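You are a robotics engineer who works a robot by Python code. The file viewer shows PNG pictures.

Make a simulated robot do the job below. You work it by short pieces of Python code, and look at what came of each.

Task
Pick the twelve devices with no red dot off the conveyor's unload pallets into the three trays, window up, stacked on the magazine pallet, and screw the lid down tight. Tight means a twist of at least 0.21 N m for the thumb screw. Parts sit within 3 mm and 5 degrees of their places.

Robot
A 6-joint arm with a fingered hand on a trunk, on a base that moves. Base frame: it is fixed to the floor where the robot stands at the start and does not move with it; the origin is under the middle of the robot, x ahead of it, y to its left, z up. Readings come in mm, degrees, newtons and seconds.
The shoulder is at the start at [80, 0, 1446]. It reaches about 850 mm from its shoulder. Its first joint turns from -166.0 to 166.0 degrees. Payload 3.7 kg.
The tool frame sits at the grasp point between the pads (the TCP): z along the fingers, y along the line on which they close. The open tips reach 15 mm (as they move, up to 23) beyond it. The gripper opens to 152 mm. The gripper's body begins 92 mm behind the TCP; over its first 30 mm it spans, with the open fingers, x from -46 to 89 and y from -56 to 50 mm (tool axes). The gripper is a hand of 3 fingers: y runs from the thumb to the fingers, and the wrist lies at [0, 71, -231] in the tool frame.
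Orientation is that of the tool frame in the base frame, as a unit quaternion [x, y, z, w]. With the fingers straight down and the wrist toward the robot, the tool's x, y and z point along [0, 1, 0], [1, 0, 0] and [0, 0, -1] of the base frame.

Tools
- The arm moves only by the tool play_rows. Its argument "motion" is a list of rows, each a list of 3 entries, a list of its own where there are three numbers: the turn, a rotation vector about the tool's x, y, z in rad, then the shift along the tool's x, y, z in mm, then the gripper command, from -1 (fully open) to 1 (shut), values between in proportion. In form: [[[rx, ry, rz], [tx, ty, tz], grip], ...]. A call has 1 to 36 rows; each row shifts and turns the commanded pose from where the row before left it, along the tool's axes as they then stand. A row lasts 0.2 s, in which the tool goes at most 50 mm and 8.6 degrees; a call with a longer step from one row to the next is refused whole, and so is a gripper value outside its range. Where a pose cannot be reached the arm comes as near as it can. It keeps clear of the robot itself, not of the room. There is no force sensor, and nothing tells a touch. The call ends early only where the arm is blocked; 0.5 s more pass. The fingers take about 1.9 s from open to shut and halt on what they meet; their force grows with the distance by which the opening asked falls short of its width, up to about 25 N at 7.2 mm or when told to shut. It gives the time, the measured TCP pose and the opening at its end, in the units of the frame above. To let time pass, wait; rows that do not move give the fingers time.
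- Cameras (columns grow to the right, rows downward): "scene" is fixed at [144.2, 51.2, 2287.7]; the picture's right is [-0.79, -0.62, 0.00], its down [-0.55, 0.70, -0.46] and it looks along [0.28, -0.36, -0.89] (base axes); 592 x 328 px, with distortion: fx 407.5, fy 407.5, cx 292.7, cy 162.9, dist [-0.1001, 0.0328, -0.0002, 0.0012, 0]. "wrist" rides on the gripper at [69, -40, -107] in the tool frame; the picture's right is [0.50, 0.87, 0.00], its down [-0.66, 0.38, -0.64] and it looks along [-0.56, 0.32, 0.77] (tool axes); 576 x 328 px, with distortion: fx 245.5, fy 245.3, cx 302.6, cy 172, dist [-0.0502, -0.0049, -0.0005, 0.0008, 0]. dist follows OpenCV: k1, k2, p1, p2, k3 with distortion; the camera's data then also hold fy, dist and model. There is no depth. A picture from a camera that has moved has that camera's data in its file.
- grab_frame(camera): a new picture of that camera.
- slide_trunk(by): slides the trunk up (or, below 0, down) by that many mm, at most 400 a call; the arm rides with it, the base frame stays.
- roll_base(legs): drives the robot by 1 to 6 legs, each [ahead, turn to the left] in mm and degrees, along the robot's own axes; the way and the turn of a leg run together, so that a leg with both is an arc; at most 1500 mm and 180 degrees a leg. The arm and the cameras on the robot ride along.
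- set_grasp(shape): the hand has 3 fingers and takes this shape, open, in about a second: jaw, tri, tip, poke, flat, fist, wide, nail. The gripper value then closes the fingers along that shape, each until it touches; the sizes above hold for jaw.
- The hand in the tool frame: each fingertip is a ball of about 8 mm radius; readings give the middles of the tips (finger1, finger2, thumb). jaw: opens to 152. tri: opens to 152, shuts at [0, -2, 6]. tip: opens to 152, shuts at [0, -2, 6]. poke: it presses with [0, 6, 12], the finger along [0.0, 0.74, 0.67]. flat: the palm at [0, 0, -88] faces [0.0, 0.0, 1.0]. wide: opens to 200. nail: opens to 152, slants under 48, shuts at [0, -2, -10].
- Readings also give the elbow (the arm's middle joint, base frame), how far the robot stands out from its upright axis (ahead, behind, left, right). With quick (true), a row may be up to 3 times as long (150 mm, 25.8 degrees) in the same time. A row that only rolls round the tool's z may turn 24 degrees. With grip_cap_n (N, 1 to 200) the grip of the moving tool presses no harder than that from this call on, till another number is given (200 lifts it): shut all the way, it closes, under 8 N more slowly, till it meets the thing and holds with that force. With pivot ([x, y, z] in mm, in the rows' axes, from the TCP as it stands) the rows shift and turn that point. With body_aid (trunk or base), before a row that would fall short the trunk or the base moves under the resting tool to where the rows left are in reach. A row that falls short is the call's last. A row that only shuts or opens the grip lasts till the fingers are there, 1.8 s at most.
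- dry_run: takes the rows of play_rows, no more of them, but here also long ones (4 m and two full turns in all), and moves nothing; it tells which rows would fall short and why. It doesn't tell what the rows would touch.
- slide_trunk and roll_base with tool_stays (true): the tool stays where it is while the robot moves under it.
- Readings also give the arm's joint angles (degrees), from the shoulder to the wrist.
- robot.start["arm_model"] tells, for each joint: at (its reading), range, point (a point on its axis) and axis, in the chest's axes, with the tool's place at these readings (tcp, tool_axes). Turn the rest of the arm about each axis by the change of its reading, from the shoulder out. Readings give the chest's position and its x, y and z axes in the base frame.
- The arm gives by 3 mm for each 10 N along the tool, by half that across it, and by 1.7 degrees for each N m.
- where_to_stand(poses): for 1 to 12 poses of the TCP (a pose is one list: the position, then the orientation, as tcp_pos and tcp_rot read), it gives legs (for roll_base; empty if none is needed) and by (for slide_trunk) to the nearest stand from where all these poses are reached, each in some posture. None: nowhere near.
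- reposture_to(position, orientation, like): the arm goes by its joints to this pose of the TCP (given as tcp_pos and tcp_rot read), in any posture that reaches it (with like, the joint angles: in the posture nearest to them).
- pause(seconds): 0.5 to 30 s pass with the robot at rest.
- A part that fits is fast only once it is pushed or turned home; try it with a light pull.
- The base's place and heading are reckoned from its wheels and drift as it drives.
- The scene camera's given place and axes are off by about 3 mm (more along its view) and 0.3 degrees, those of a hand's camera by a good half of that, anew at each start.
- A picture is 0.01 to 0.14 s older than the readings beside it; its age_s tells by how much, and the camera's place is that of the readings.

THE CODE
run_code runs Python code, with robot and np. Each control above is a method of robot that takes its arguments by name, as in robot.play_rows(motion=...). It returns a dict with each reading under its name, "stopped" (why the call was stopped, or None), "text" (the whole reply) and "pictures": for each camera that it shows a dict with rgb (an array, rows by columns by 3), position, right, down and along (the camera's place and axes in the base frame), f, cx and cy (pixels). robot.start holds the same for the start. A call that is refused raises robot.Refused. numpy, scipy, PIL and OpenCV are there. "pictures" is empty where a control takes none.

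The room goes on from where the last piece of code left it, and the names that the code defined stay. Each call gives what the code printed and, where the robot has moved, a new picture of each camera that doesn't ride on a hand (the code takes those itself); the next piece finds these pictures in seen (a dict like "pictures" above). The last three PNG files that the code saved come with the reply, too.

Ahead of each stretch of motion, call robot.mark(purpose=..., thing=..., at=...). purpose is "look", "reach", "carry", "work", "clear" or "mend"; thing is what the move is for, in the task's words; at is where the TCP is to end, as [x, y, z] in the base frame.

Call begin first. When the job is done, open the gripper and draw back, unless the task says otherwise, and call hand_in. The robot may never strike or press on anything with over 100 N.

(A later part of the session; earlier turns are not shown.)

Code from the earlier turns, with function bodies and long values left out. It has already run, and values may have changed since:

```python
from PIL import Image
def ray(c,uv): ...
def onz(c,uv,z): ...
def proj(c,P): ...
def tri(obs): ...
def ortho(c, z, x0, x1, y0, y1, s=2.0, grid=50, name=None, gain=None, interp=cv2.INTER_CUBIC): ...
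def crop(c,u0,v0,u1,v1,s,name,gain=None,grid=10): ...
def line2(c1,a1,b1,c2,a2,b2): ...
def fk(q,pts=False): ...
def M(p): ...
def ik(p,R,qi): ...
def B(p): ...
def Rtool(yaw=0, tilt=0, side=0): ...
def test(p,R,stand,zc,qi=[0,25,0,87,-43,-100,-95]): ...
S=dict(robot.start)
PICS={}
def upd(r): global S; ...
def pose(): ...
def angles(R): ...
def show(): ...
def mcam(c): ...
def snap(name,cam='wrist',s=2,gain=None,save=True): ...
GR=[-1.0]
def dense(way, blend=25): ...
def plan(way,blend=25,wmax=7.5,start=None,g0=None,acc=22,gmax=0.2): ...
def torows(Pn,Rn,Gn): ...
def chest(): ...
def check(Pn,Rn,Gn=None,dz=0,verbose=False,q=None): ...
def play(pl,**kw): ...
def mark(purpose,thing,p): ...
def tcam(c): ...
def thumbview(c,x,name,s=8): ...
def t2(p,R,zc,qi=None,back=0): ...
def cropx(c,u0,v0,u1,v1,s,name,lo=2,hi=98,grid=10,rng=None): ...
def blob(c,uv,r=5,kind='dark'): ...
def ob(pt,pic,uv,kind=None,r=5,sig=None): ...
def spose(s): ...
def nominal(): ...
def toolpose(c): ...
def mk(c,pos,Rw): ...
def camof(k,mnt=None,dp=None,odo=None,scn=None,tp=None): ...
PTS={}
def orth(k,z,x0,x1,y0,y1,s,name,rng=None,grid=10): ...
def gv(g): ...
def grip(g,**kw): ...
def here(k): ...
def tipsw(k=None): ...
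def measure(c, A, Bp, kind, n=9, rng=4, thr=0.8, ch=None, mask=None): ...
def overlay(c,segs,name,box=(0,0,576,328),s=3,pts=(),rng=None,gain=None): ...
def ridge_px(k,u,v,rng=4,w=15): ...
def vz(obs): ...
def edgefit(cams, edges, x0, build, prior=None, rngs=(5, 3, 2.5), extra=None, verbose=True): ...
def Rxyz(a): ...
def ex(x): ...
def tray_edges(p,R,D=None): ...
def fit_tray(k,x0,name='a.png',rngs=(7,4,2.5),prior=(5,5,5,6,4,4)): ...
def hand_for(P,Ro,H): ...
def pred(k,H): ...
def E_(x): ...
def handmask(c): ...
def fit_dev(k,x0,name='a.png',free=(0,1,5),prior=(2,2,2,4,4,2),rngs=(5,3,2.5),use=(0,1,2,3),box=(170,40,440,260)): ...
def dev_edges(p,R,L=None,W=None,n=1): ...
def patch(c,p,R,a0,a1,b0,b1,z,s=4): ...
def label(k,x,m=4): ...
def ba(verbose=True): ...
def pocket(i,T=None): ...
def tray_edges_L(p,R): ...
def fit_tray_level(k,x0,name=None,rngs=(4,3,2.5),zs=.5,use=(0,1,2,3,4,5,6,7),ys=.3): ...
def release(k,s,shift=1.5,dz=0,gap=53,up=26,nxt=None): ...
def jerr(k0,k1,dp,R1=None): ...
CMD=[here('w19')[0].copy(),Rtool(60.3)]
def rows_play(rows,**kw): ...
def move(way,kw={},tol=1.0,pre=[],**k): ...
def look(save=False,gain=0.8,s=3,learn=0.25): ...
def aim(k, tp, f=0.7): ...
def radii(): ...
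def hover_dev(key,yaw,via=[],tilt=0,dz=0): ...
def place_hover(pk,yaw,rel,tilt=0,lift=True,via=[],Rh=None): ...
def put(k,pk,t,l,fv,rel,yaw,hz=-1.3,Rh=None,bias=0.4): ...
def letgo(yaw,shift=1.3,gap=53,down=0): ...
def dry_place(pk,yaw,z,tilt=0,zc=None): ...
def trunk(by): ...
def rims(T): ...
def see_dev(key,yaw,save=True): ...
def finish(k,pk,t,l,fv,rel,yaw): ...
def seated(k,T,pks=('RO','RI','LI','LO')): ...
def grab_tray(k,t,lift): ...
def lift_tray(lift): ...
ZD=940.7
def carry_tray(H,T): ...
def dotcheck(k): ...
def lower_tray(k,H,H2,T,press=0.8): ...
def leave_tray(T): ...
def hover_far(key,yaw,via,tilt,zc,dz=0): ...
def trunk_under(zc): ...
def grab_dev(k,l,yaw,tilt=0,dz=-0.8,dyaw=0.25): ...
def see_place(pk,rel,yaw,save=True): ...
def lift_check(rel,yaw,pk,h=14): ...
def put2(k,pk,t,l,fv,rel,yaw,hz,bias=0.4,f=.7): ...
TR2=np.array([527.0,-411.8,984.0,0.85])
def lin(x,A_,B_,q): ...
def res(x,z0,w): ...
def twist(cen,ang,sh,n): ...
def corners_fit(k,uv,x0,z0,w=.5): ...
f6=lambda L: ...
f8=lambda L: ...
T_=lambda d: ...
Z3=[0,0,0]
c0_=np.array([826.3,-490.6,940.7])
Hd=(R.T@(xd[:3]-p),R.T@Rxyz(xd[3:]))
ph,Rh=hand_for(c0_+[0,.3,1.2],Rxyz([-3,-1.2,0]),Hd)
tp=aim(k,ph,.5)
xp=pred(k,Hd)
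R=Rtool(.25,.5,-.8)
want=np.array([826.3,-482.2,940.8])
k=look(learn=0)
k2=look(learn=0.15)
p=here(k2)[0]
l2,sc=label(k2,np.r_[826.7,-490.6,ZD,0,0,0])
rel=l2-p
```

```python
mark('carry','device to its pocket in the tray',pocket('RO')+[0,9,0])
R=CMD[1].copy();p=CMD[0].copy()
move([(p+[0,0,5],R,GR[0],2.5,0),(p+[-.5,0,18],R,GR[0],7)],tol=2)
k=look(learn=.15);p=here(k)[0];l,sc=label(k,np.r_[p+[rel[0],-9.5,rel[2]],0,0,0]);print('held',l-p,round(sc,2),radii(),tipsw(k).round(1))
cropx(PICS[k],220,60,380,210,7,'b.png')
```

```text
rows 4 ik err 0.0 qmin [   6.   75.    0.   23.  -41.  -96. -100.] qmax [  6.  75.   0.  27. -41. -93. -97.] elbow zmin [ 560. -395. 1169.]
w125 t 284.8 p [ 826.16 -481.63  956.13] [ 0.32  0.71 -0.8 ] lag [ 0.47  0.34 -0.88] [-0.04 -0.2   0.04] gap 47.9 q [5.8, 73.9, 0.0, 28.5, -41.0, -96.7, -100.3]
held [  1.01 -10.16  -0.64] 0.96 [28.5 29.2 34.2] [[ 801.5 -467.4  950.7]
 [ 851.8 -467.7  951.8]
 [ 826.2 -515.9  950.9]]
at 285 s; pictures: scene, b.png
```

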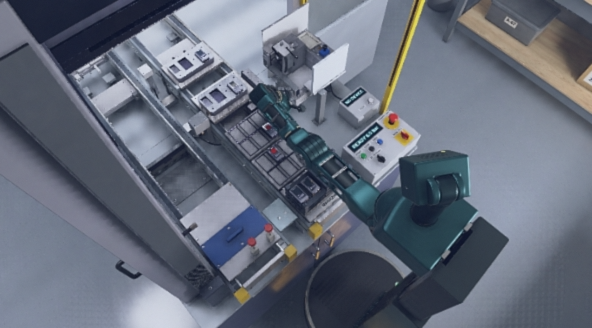

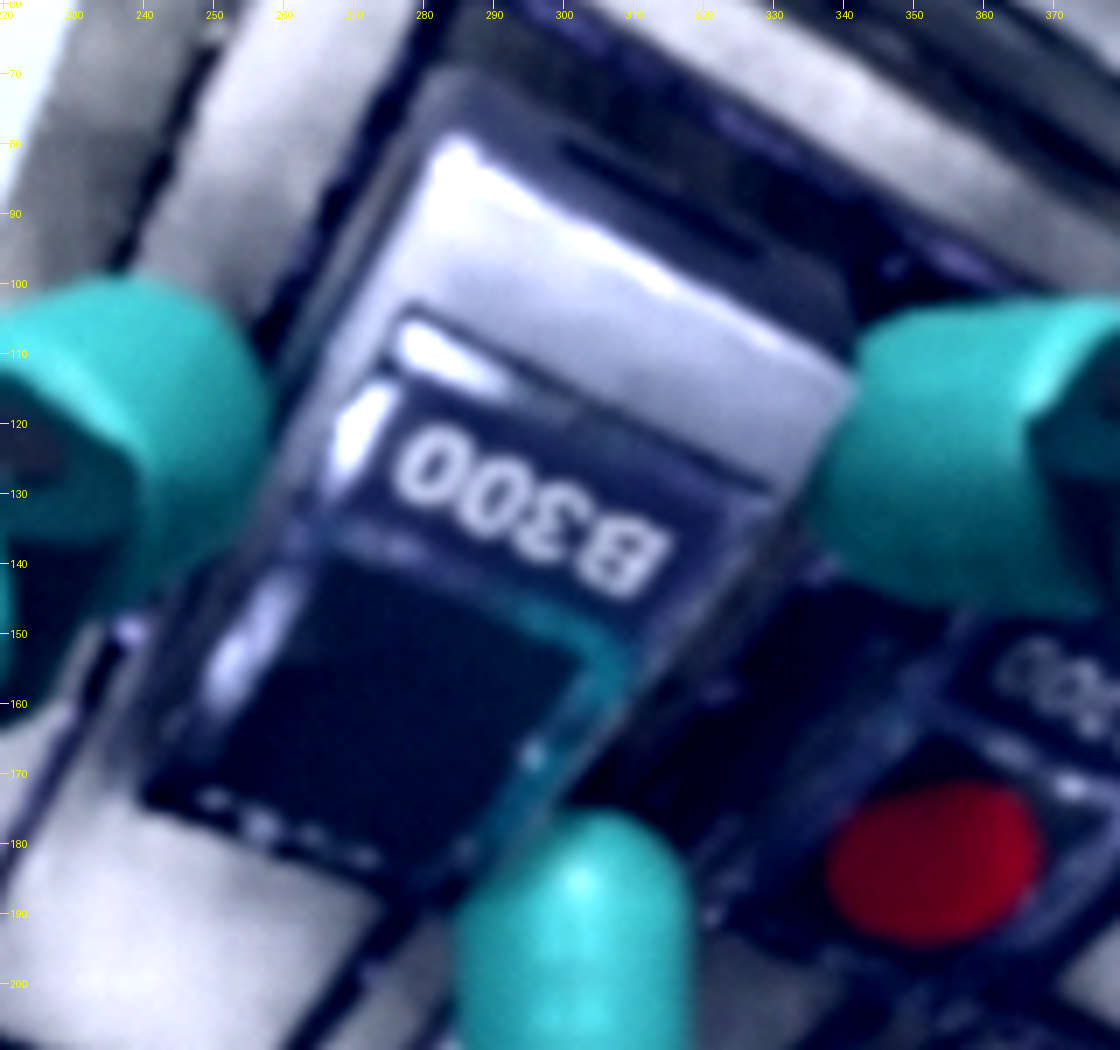

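```python
rel=np.array([1.0,-10.0,-1.0]);TR=np.array([527.5,-411.8,1009.7,0.45]);OFF0=np.array([-1.0,.0,0,0])
trunk(45);g=GR[0]
move([((768,-488,1014),Rtool(.45,3,-.5),g,26)],acc=14)
trunk_under(1477);assert S['chest position'][2]>1465
R=Rtool(TR[3]+.1,.55,-.5);tp=pocket('RO',TR+OFF0)+[-rel[0]+.5,9.4,0];tp[2]=TR[2]-rel[2]+15
move([((650,-494,1040),R,g,42,30),(np.r_[tp[:2],1040],R,g,34,12),(tp,R,g,10)],acc=16)
k,t,l,fv=see_place('RO',rel,0)
I1=orth(k,TR[2]-17,480,575,-535,-415,8,'a.png',rng=(30,150))
x0=np.r_[pocket('RI',t)+[0,0,-5.2],0,0,t[3]];print('RI',label(k,x0)[0]-x0[:3],label(k,x0)[1])
```

```text
chest z 1272.5 tcp [ 827.06 -482.98 1002.6 ]
rows 4 ik err 0.0 qmin [   6.   57.    0.   26.  -44. -112. -116.] qmax [  7.  75.   0.  70. -41. -96. -99.] elbow zmin [ 526. -398. 1115.]
chest z 1474.3 tcp moved [ 0.51 -0.02 -0.1 ] off cmd [-1.64  0.15 -2.7 ] took 3.8000000000000114
rows 10 ik err 0.0 qmin [   7.    6.    0.   47.  -43. -111. -121.] qmax [ 12.  46.   0. 120. -40. -87. -94.] elbow zmin [ 290. -387. 1138.]
w126 t 293.4 p [ 529.43 -496.93 1026.45] [ 0.46  0.42 -0.51] lag [2.68 0.47 0.75] [-0.01  0.13 -0.1 ] gap 47.4 q [11.8, 6.1, 0.0, 118.1, -42.8, -109.5, -119.5]
label [ 530.83 -506.99 1025.45] 0.88 rel [  1.41 -10.06  -1.  ] finger v -10.3 radii [28.5 27.5 34.2] off pocket [ 3.59 -0.19 15.75]
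RI [2.44 3.36 0.  ] 0.6581653952598572
at 293 s; pictures: scene, place.png, a.png
```

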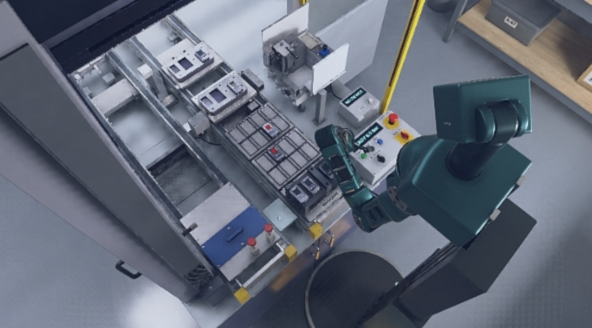

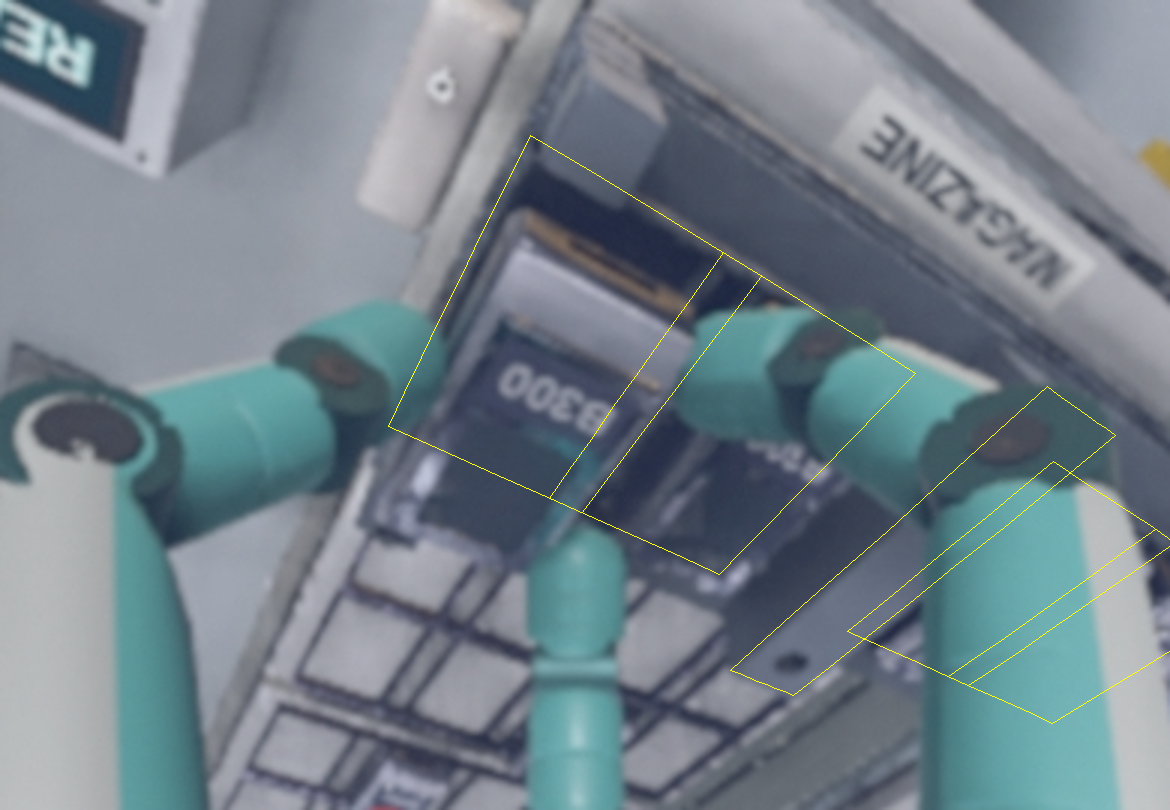

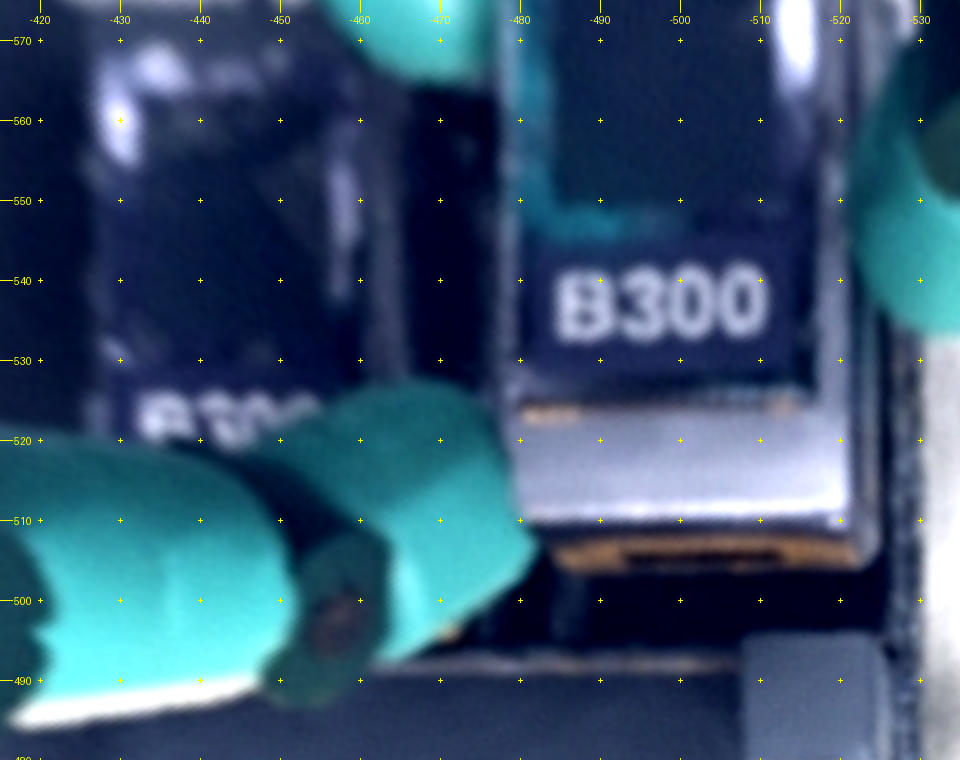

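```python
A_=orth('w74',TR2[2]-17,480,575,-535,-460,8,None,rng=(20,120));B_=orth(k,TR[2]-17,480,575,-535,-460,8,None,rng=(20,120))
I=Image.new('RGB',(A_.width*2,A_.height));I.paste(A_,(0,0));I.paste(B_,(A_.width,0));I.save('a.png')
A_=orth('w74',TR2[2]-5.2,485,585,-485,-395,7,None,rng=(20,120));B_=orth(k,TR[2]-5.2,485,585,-485,-395,7,None,rng=(20,120))
I=Image.new('RGB',(A_.width*2,A_.height));I.paste(A_,(0,0));I.paste(B_,(A_.width,0));I.save('b.png')
```

```text
at 293 s; pictures: a.png, b.png
```

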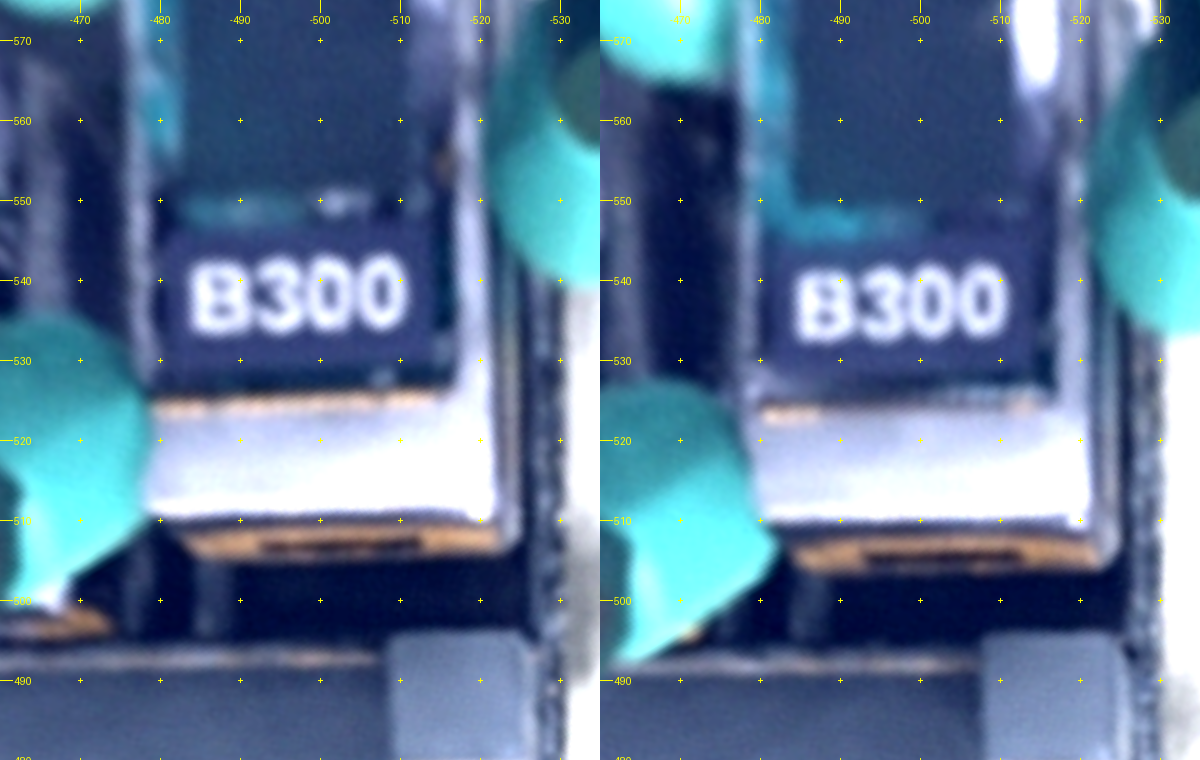

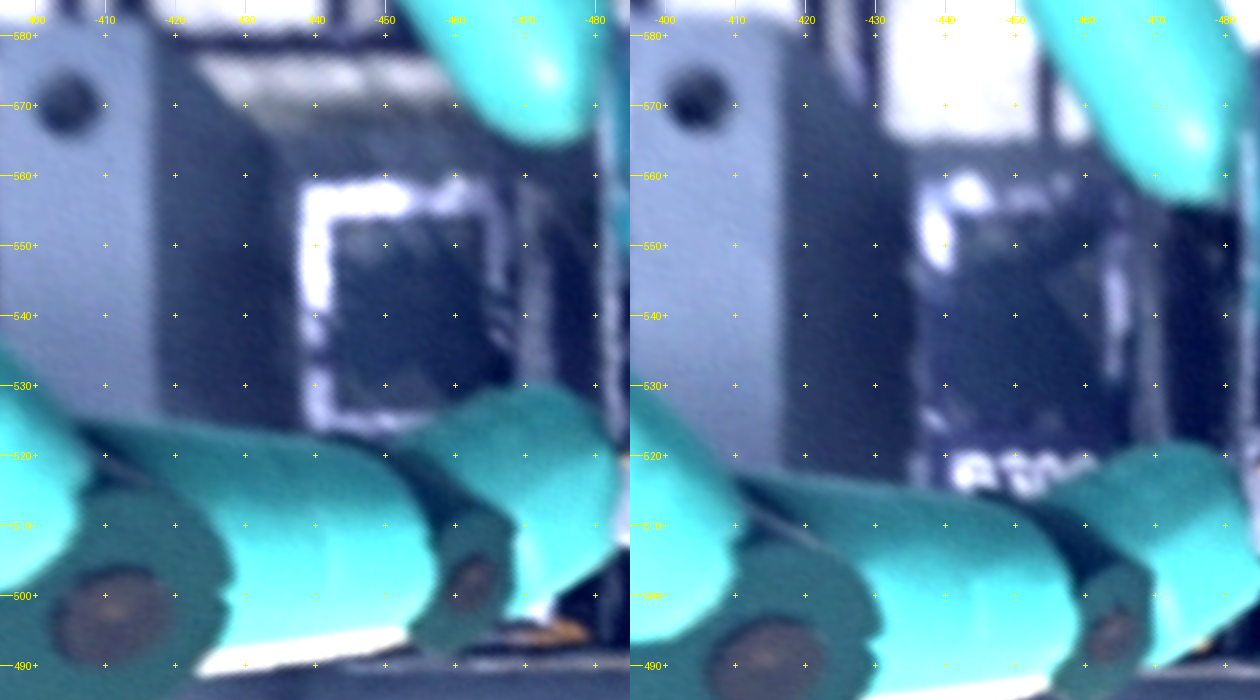

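```python
OFF0=np.array([-.7,.8,0,0]);t=TR+OFF0
put2(k,'RO',t,l,fv,rel,0,hz=5,bias=.3,f=.25)
k,t,l,fv=see_place('RO',rel,0,save=False)
put2(k,'RO',t+[.2,0,0,0],l,fv,rel,0,hz=-3.0,bias=.3)
k,t,l,fv=see_place('RO',rel,0)
```

```text
rows 2 ik err 0.0 qmin [  12.    5.    0.  117.  -43. -109. -119.] qmax [  12.    6.    0.  118.  -42. -108. -118.] elbow zmin [ 285. -386. 1137.]
w127 t 294.3 p [ 527.1  -496.51 1016.98] [ 0.41  0.37 -0.5 ] lag [ 1.46 -0.28  1.42] [ 0.01  0.15 -0.12] gap 47.1 q [11.7, 5.0, 0.0, 116.9, -42.3, -107.9, -117.8]
label [ 528.75 -506.75 1015.98] 0.88 rel [  1.66 -10.24  -1.  ] finger v -10.5 radii [28.5 26.5 34.2] off pocket [ 1.21 -0.75  6.28]
rows 2 ik err 0.0 qmin [  12.    4.    0.  116.  -42. -108. -118.] qmax [  12.    5.    0.  117.  -42. -106. -116.] elbow zmin [ 281. -386. 1136.]
w128 t 294.9 p [ 526.1  -497.01 1009.53] [ 0.44  0.67 -0.73] lag [ 0.78 -1.22  2.57] [-0.23 -0.19 -0.06] gap 47.1 q [11.6, 4.4, 0.0, 115.9, -42.0, -106.7, -116.6]
label [ 527.26 -507.07 1008.53] 0.86 rel [  1.16 -10.06  -1.  ] finger v -10.6 radii [27.2 26.5 34.2] off pocket [-0.29 -1.07 -1.17]
at 295 s; pictures: scene, place.png
```

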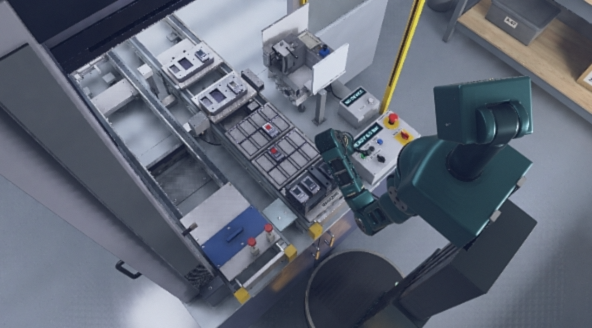

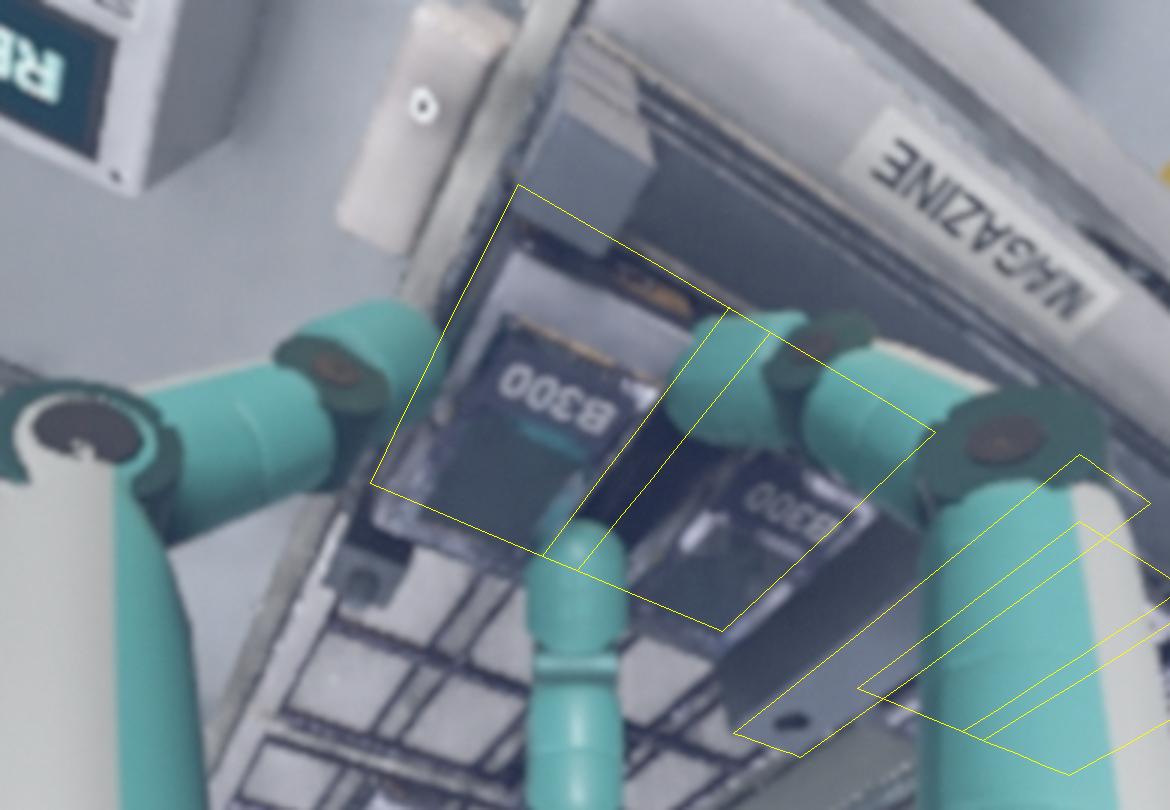

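```python
rows_play([[Z3,T_([.3,1.3,-1.2]),GR[0]],[Z3,Z3,GR[0]]])
k,t,l,fv=see_place('RO',rel,0,save=False);print(tipsw(k).round(1))
```

```text
w129 t 295.4 p [ 525.8  -496.65 1009.  ] [ 0.38  0.66 -0.64] lag [-0.01 -1.85  2.6 ] [-0.08 -0.13 -0.1 ] gap 47.1 q [11.4, 4.4, 0.0, 115.9, -42.1, -106.7, -116.4]
label [ 526.9 -507.4 1008. ] 0.89 rel [  1.09 -10.74  -1.  ] finger v -10.8 radii [26.1 24.6 34.2] off pocket [-0.65 -1.4  -1.7 ]
[[ 503.2 -483.9 1003.4]
 [ 546.9 -484.  1005.4]
 [ 525.9 -530.9 1003.7]]
at 295 s; pictures: scene
```

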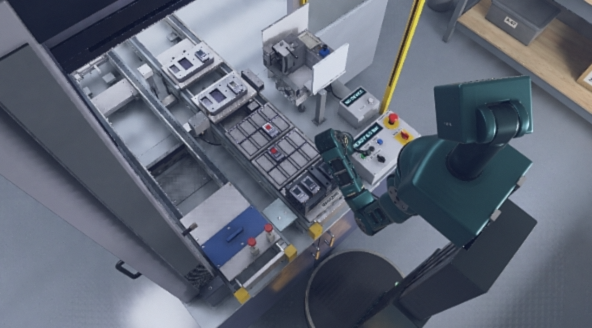

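```python
A_=orth('w76',TR2[2]-17,475,575,-535,-460,8,None,rng=(20,120));B_=orth(k,TR[2]-17,475,575,-535,-460,8,None,rng=(20,120))
I=Image.new('RGB',(A_.width*2,A_.height));I.paste(A_,(0,0));I.paste(B_,(A_.width,0));I.save('a.png')
A_=orth('w76',TR2[2]-5.2,485,585,-530,-400,5,None,rng=(20,120));B_=orth(k,TR[2]-5.2,485,585,-530,-400,5,None,rng=(20,120))
I=Image.new('RGB',(A_.width*2,A_.height));I.paste(A_,(0,0));I.paste(B_,(A_.width,0));I.save('b.png')
```

```text
at 295 s; pictures: a.png, b.png
```

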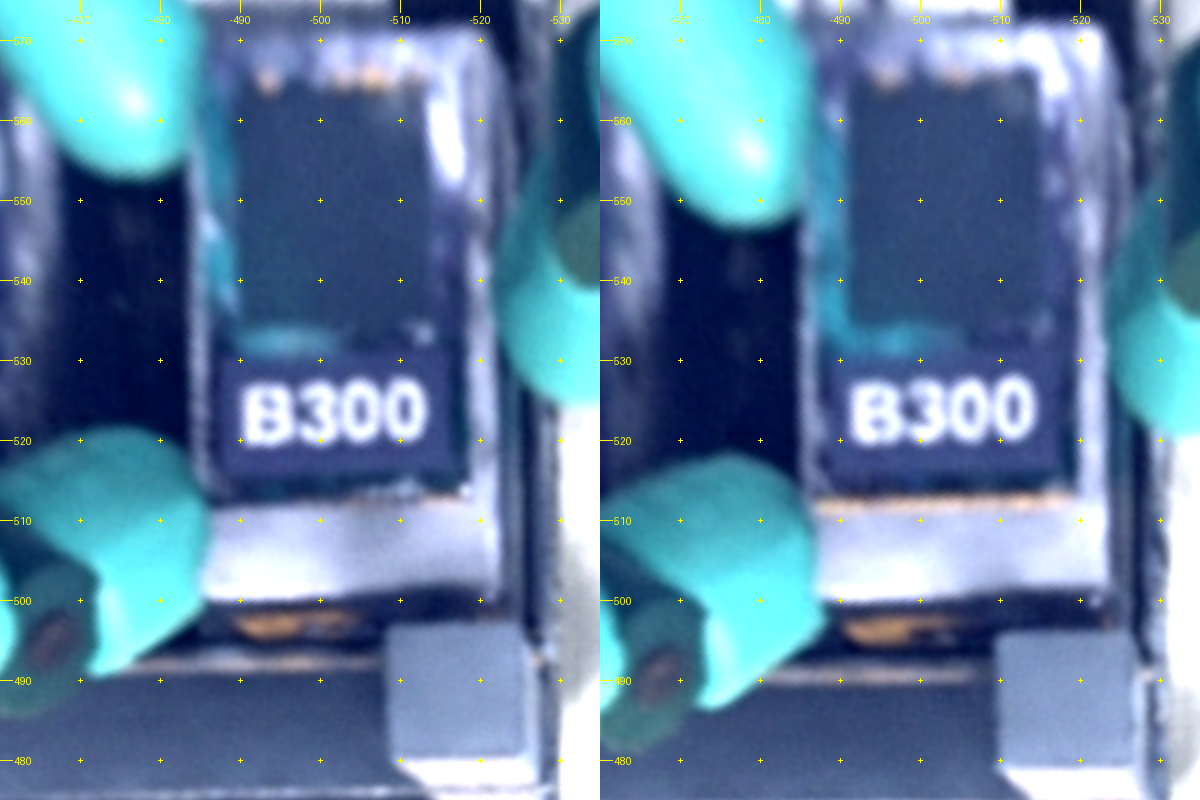

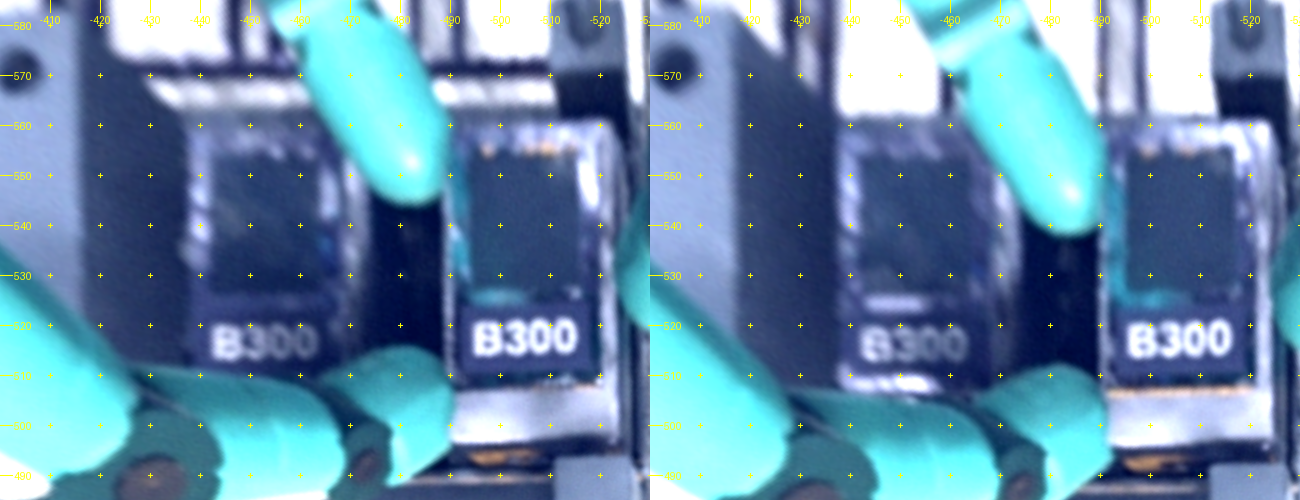

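```python
mark('clear','device in the tray',CMD[0]+[0,0,35])
rows_play([[Z3,T_([0,-1.5,.3]),gv(52)],[Z3,T_([0,-1.2,.3]),gv(52)],[Z3,Z3,gv(52)]])
p=CMD[0].copy();R=CMD[1].copy()
move([(p+[0,-1,12],R,GR[0],9,0),(p+[0,-1,32],R,GR[0],22,12),((540,-462,1068),Rtool(60),gv(54),30)],acc=18)
k=look(save=True,gain=.7)
t=fit_tray_level(k,TR,None,zs=.5,ys=1.);seated(k,t)
```

```text
rows 12 ik err 0.0 qmin [  11.    3.    0.  116.  -43. -110. -167.] qmax [  14.    6.    0.  133.  -12.  -97. -116.] elbow zmin [ 274. -387. 1136.]
w130 t 299.4 p [ 540.05 -462.51 1066.02] [60.25  0.22  0.13] lag [ 0.05 -0.51 -1.98] [ 0.13 -0.22  0.25] gap 53.5 q [13.9, 2.8, 0.0, 132.6, -11.9, -96.6, -166.8]
w130 tray [ 527.42 -412.24 1011.14    0.55] +- [0.12 0.22 0.29 0.09]
RO label off [-0.47  0.15] 0.94
RI label off [-0.42  1.65] 0.9
LI label off [-0.54  1.15] 0.81
LO label off [0.63 2.91] 0.77
at 299 s; pictures: scene, w130.png, a.png
```

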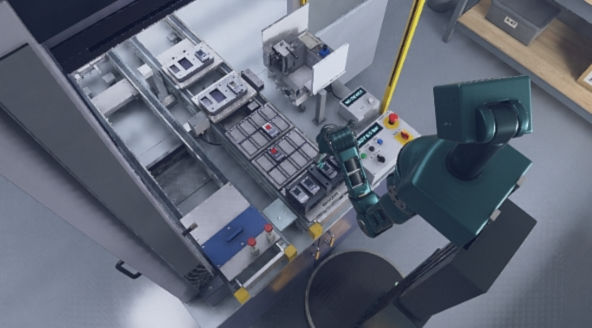

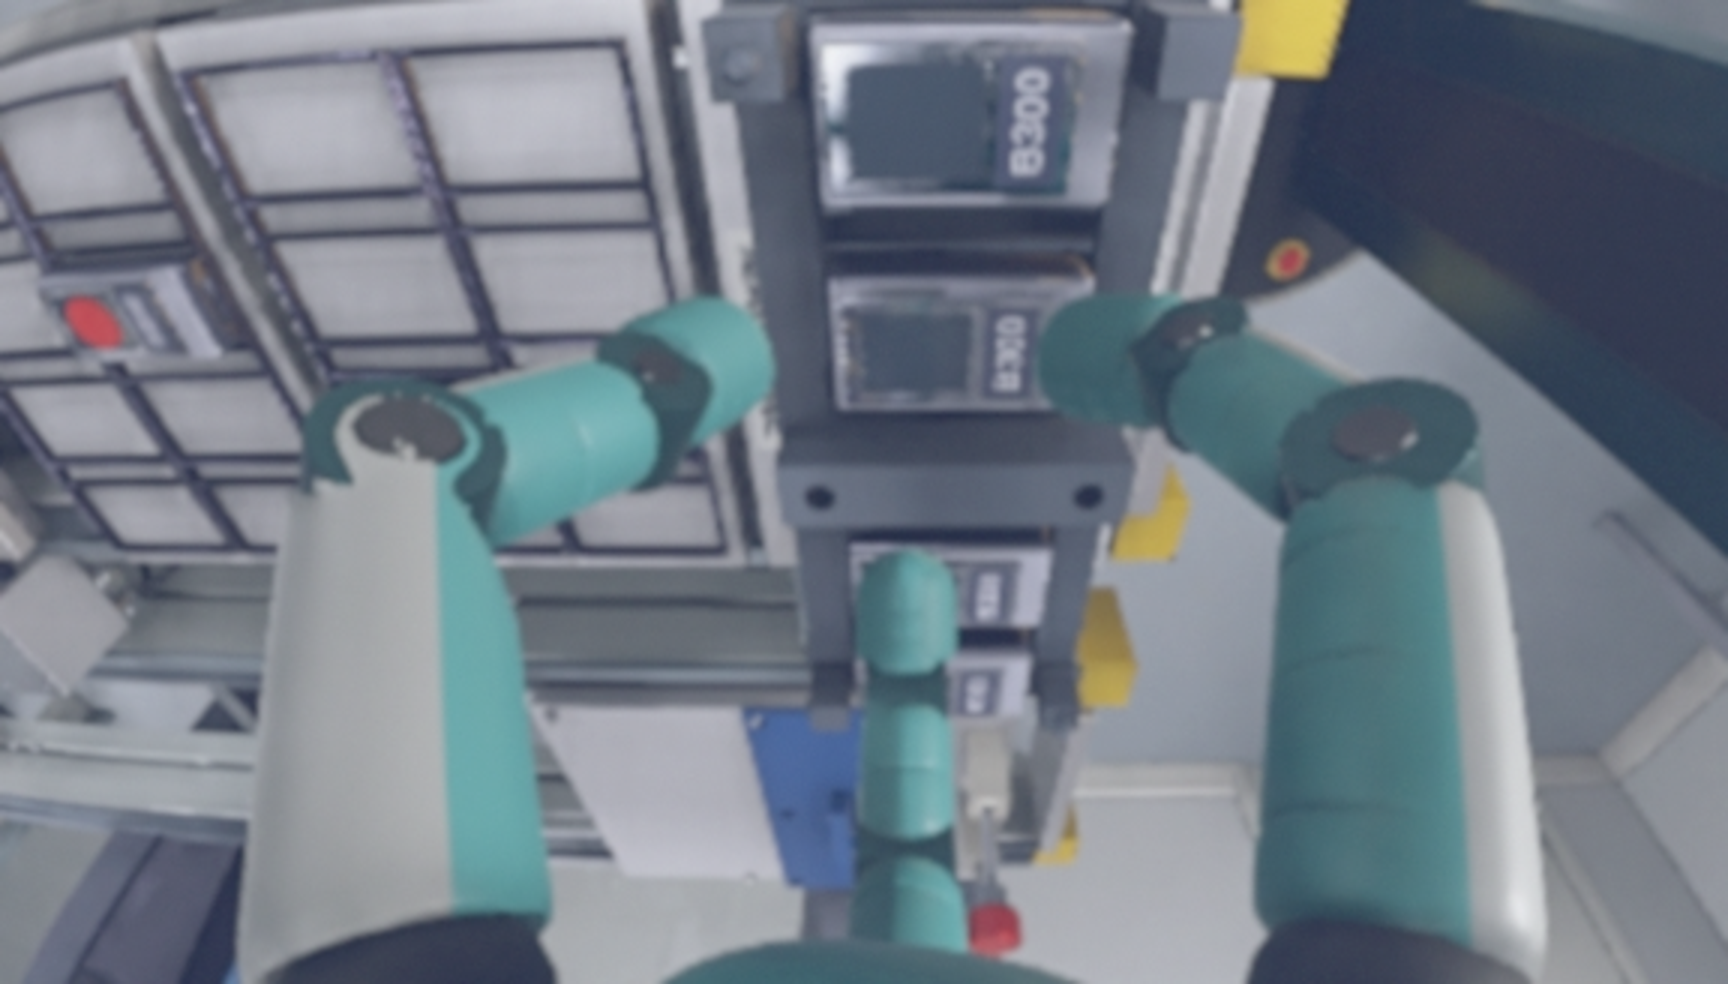

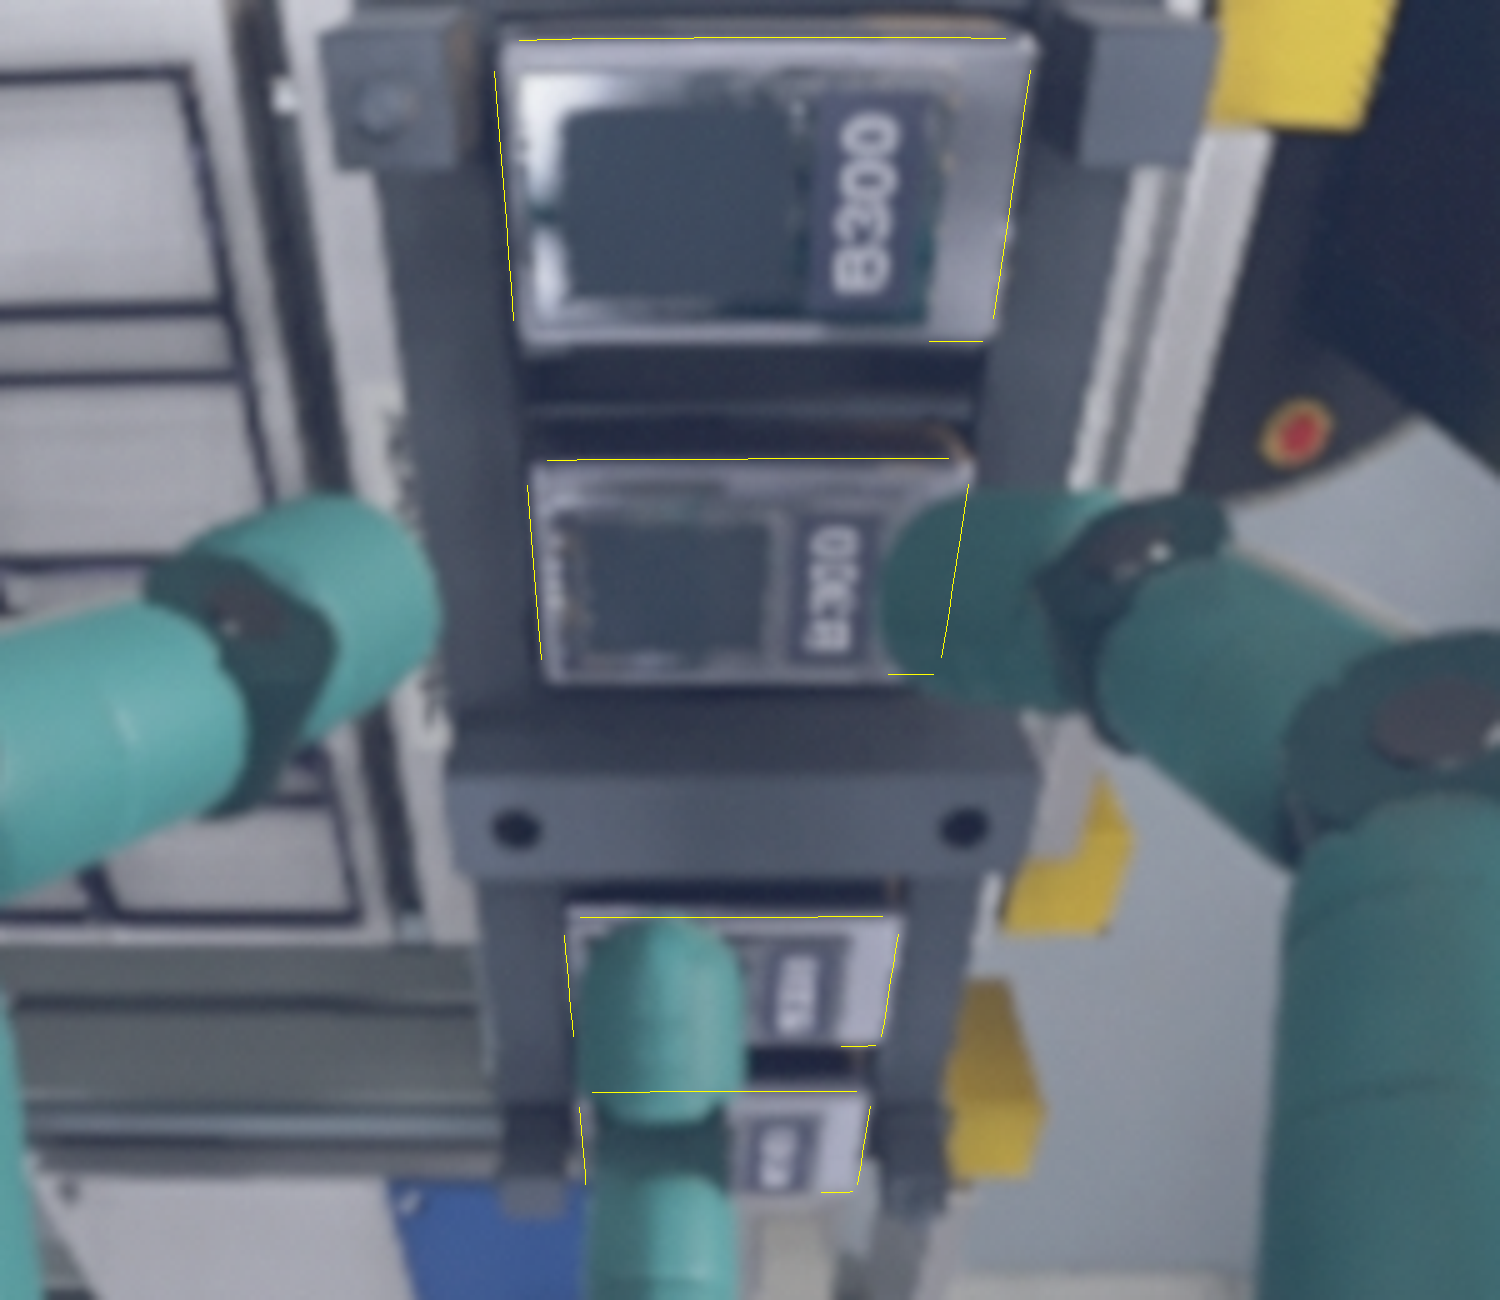

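```python
TR=np.array([527.4,-412.0,1009.8,0.55])
print(PTS)
for kk in PICS:
    if kk[0]=='w' and kk[1:].isdigit() and int(kk[1:])>=2:
        c=camof(kk);uv=proj(c,[[501,-87,1025],[500,-158,1025]])
        ok=[(10<q[0]<566 and 8<q[1]<320) for q in uv]
        if any(ok): print(kk,uv.round().tolist(),np.round(c['position']))
```

```text
{'mHf': array([ 564.96, -410.9 ,  932.54]), 'mHn': array([ 489.15, -411.07,  932.49]), 'red1': array([ 742.18, -384.05,  942.28]), 'red2': array([ 835.94, -437.65,  942.83]), 't1Hf': array([ 743.82,  -70.18, 1001.3 ]), 't1Hn': array([ 668.26,  -69.86, 1000.84]), 'lHn': array([545.57, -69.39, 927.13]), 'lHf': array([621.34, -68.98, 927.18]), 'lFR': array([ 627.74, -177.02,  927.08]), 'lNR': array([ 539.22, -177.06,  926.35]), 'lFL': array([627.51,  39.38, 926.59]), 'sa': array([ 536.2 , -257.8 ,  907.92]), 'sb': array([ 535.45, -228.81,  908.52]), 'a1f': array([ 564.73, -411.38,  959.44]), 'a1n': array([ 489.63, -411.54,  959.35])}
w4 [[405.0, 319.0], [423.0, 297.0]] [ 638. -448. 1141.]
w5 [[559.0, 192.0], [615.0, 120.0]] [ 722. -229. 1166.]
w55 [[328.0, 339.0], [333.0, 316.0]] [ 523. -404. 1108.]
w57 [[325.0, 292.0], [329.0, 263.0]] [ 523. -402. 1161.]
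w81 [[315.0, 328.0], [318.0, 313.0]] [ 527. -505. 1127.]
w83 [[323.0, 322.0], [327.0, 302.0]] [ 530. -481. 1152.]
w89 [[318.0, 329.0], [322.0, 309.0]] [ 520. -456. 1136.]
w91 [[324.0, 320.0], [329.0, 299.0]] [ 528. -454. 1146.]
w101 [[318.0, 320.0], [323.0, 293.0]] [ 515. -400. 1138.]
w102 [[318.0, 321.0], [323.0, 294.0]] [ 515. -401. 1137.]
w103 [[372.0, 305.0], [368.0, 276.0]] [ 499. -386. 1135.]
w104 [[374.0, 309.0], [370.0, 280.0]] [ 499. -386. 1131.]
w105 [[339.0, 310.0], [342.0, 282.0]] [ 514. -387. 1133.]
w106 [[309.0, 312.0], [316.0, 285.0]] [ 525. -386. 1131.]
w107 [[302.0, 313.0], [312.0, 286.0]] [ 531. -383. 1127.]
w108 [[343.0, 301.0], [347.0, 275.0]] [ 532. -424. 1157.]
w116 [[514.0, 237.0], [502.0, 229.0]] [ 456. -526. 1109.]
w117 [[514.0, 237.0], [501.0, 228.0]] [ 457. -519. 1110.]
w130 [[325.0, 320.0], [329.0, 304.0]] [ 539. -541. 1172.]
at 299 s; pictures: none, as the robot has not moved
```

```python
def tile(items,name,cols=3):
    w=max(i.width for i in items);h=max(i.height for i in items);rows=-(-len(items)//cols);I=Image.new('RGB',(w*cols,h*rows))
    for n,i in enumerate(items): I.paste(i,((n%cols)*w,(n//cols)*h))
    I.save(name)
tile([crop(PICS['w57'],295,208,365,328,6,None,gain=.8),crop(PICS['w108'],310,208,380,328,6,None,gain=.8),crop(PICS['w103'],330,208,400,328,6,None,gain=.8)],'a.png')
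tile([crop(PICS['w5'],456,90,576,230,5,None,gain=.8),crop(PICS['w116'],440,150,560,290,5,None,gain=.8)],'b.png',2)
snap('s6','scene',save=False);crop(PICS['s6'],195,195,300,290,12,'c.png',gain=.8)
```

```text
at 299 s; pictures: a.png, b.png, c.png
```

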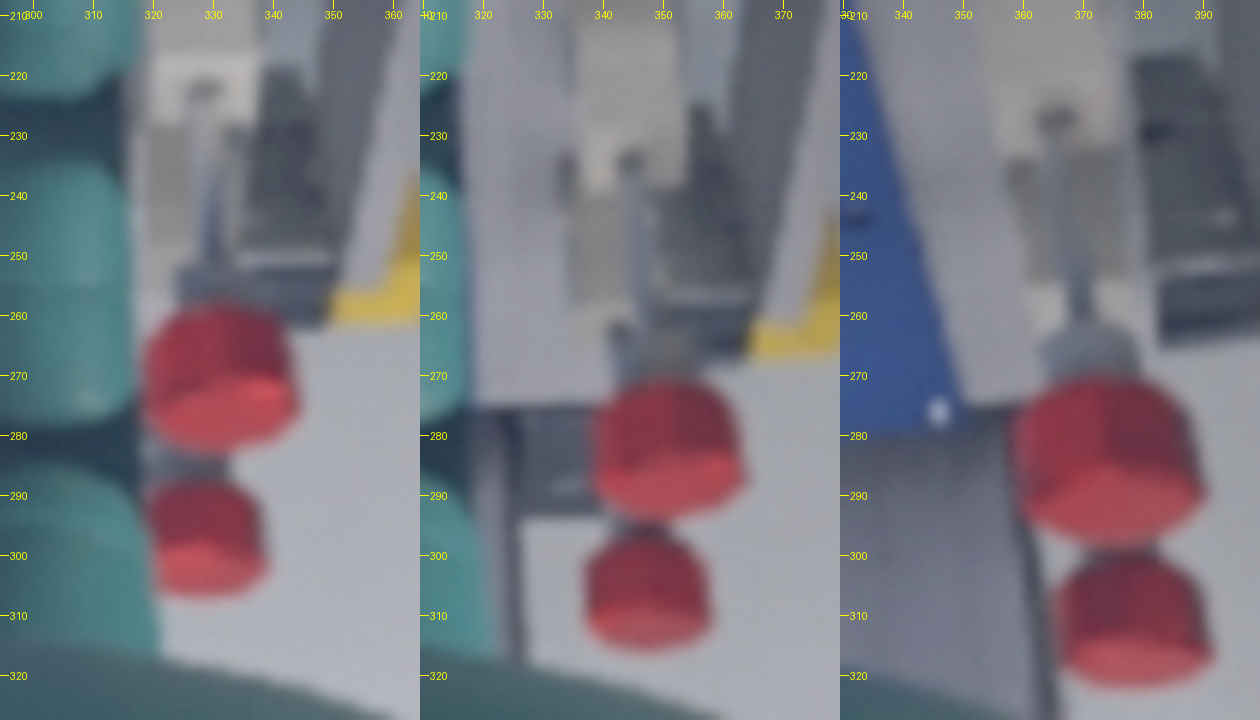

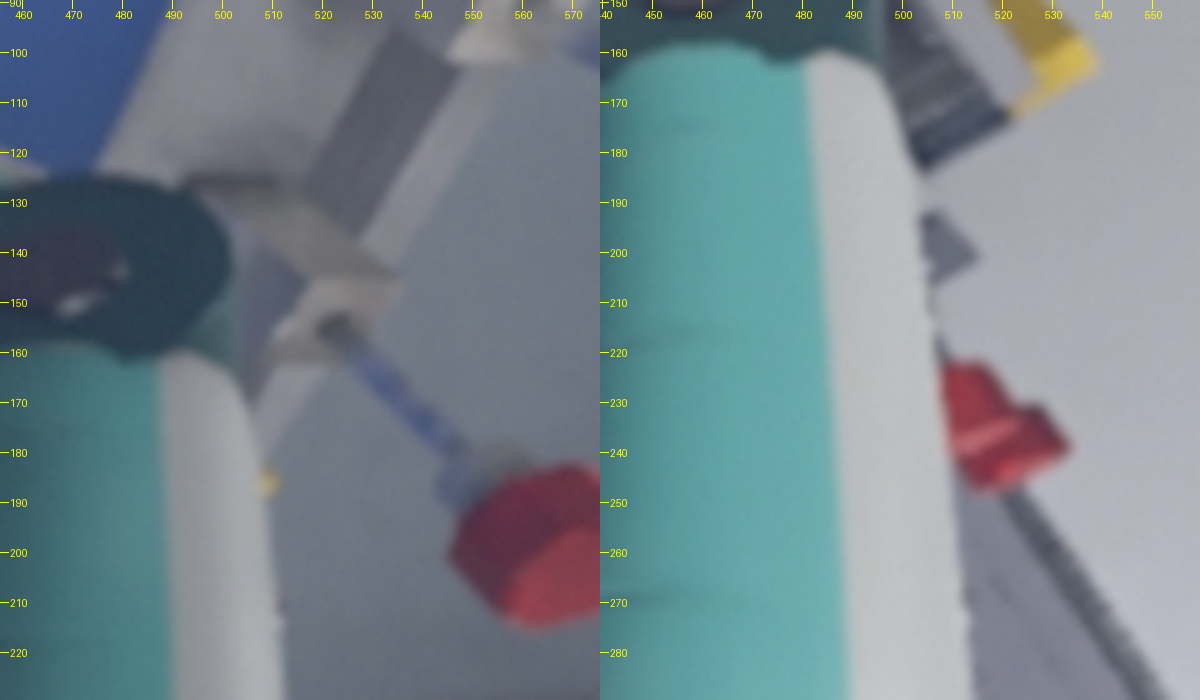

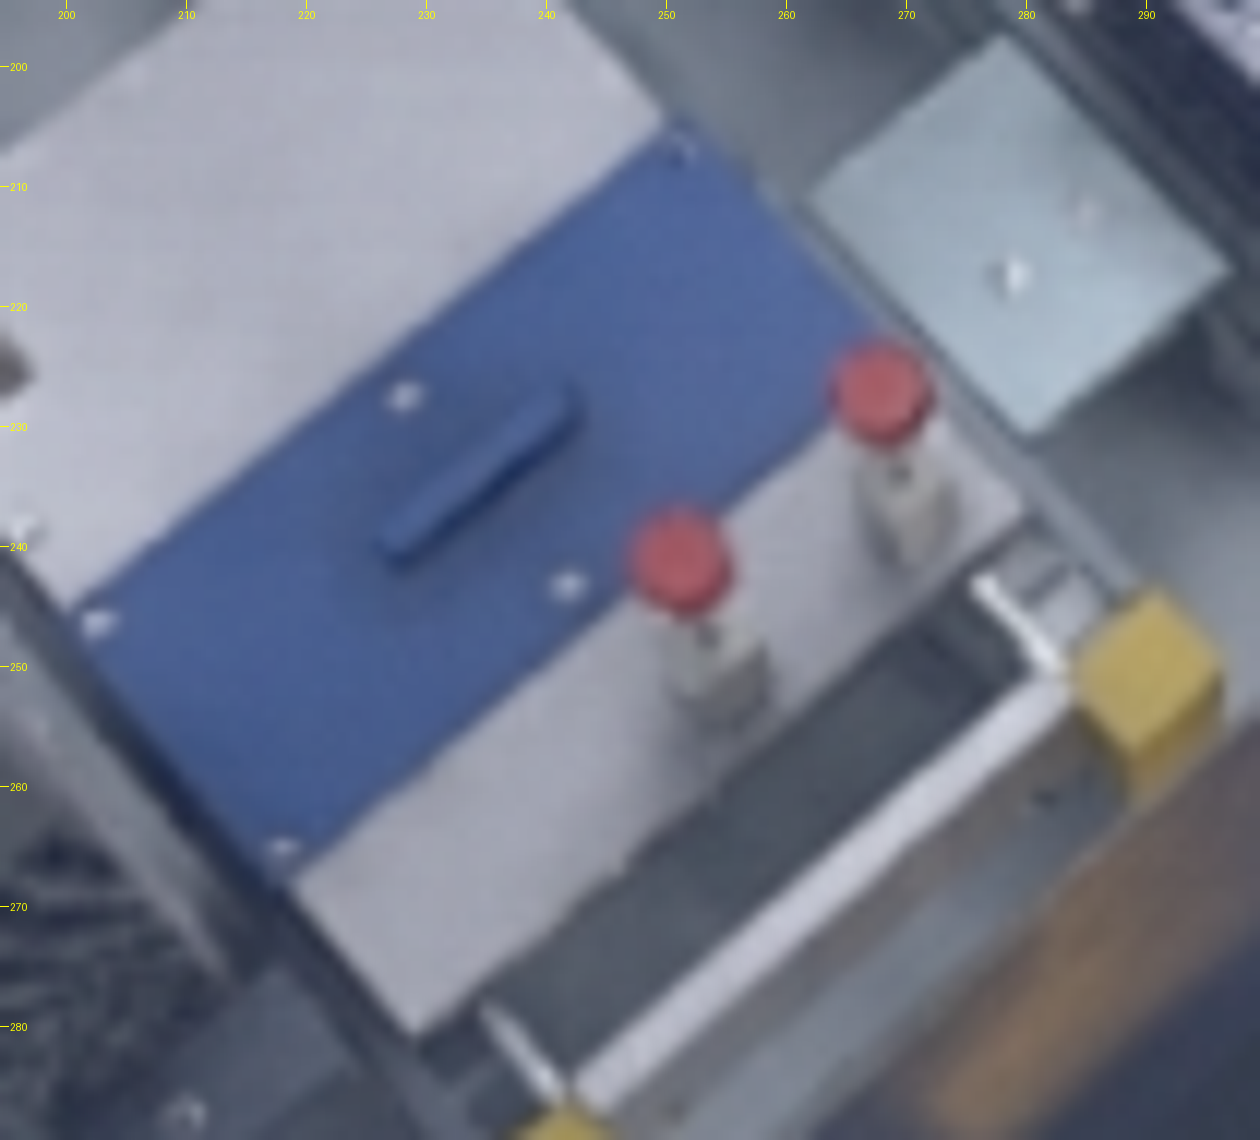

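```python
def T3_(L): 
    P,r=tri([(camof(k_),q) for k_,q in L]);print(P,[x.tolist() for x in r]);return P
kA=T3_([('w57',(331.7,276.5)),('w108',(351.5,288)),('w103',(375.5,292)),('s6',(267.9,226.7))])
kB=T3_([('w57',(329.3,302.3)),('w108',(348,311.7)),('w103',(379,317.3)),('w5',(567,206)),('s6',(251.2,241))])
hA=T3_([('w57',(328.5,222)),('w108',(344.3,234)),('w103',(365.5,227)),('s6',(269.5,233.8))])
hB=T3_([('w5',(522.5,154.5)),('w108',(342.5,262.5)),('s6',(253.5,247.5))])
tile([crop(PICS['w78'],440,55,550,175,6,None,gain=.8),crop(PICS['w57'],245,190,305,270,8,None,gain=.8)],'a.png',2)
c=camof('w5');q=proj(c,[583,-68,935])[0].astype(int);print(q)
c=camof('w6');q6=proj(c,[583,-68,935])[0].astype(int);print(q6)
c=camof('w80');q8=proj(c,[583,-68,935])[0].astype(int);print(q8)
tile([crop(PICS['w6'],q6[0]-50,max(0,q6[1]-55),q6[0]+50,q6[1]+55,6,None,gain=.8),crop(PICS['w80'],q8[0]-50,max(0,q8[1]-55),q8[0]+50,q8[1]+55,6,None,gain=.8)],'b.png',2)
```

```text
[ 497.02 -153.77 1038.23] [[0.8, 0.0], [-0.2, 0.3], [-1.5, -0.0], [0.2, 0.2]]
[ 496.86  -82.42 1036.83] [[-0.3, 0.2], [-0.5, -0.3], [-1.0, 0.2], [2.6, -0.8], [-0.1, 0.5]]
[ 495.38 -154.31  967.29] [[0.5, 0.2], [0.4, -0.2], [-1.7, 0.4], [0.2, 0.2]]
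[495.59 -84.32 968.3 ] [[-0.3, 0.7], [-0.1, -0.2], [0.2, -0.0]]
[424 149]
[441  94]
[465 115]
at 299 s; pictures: a.png, b.png
```

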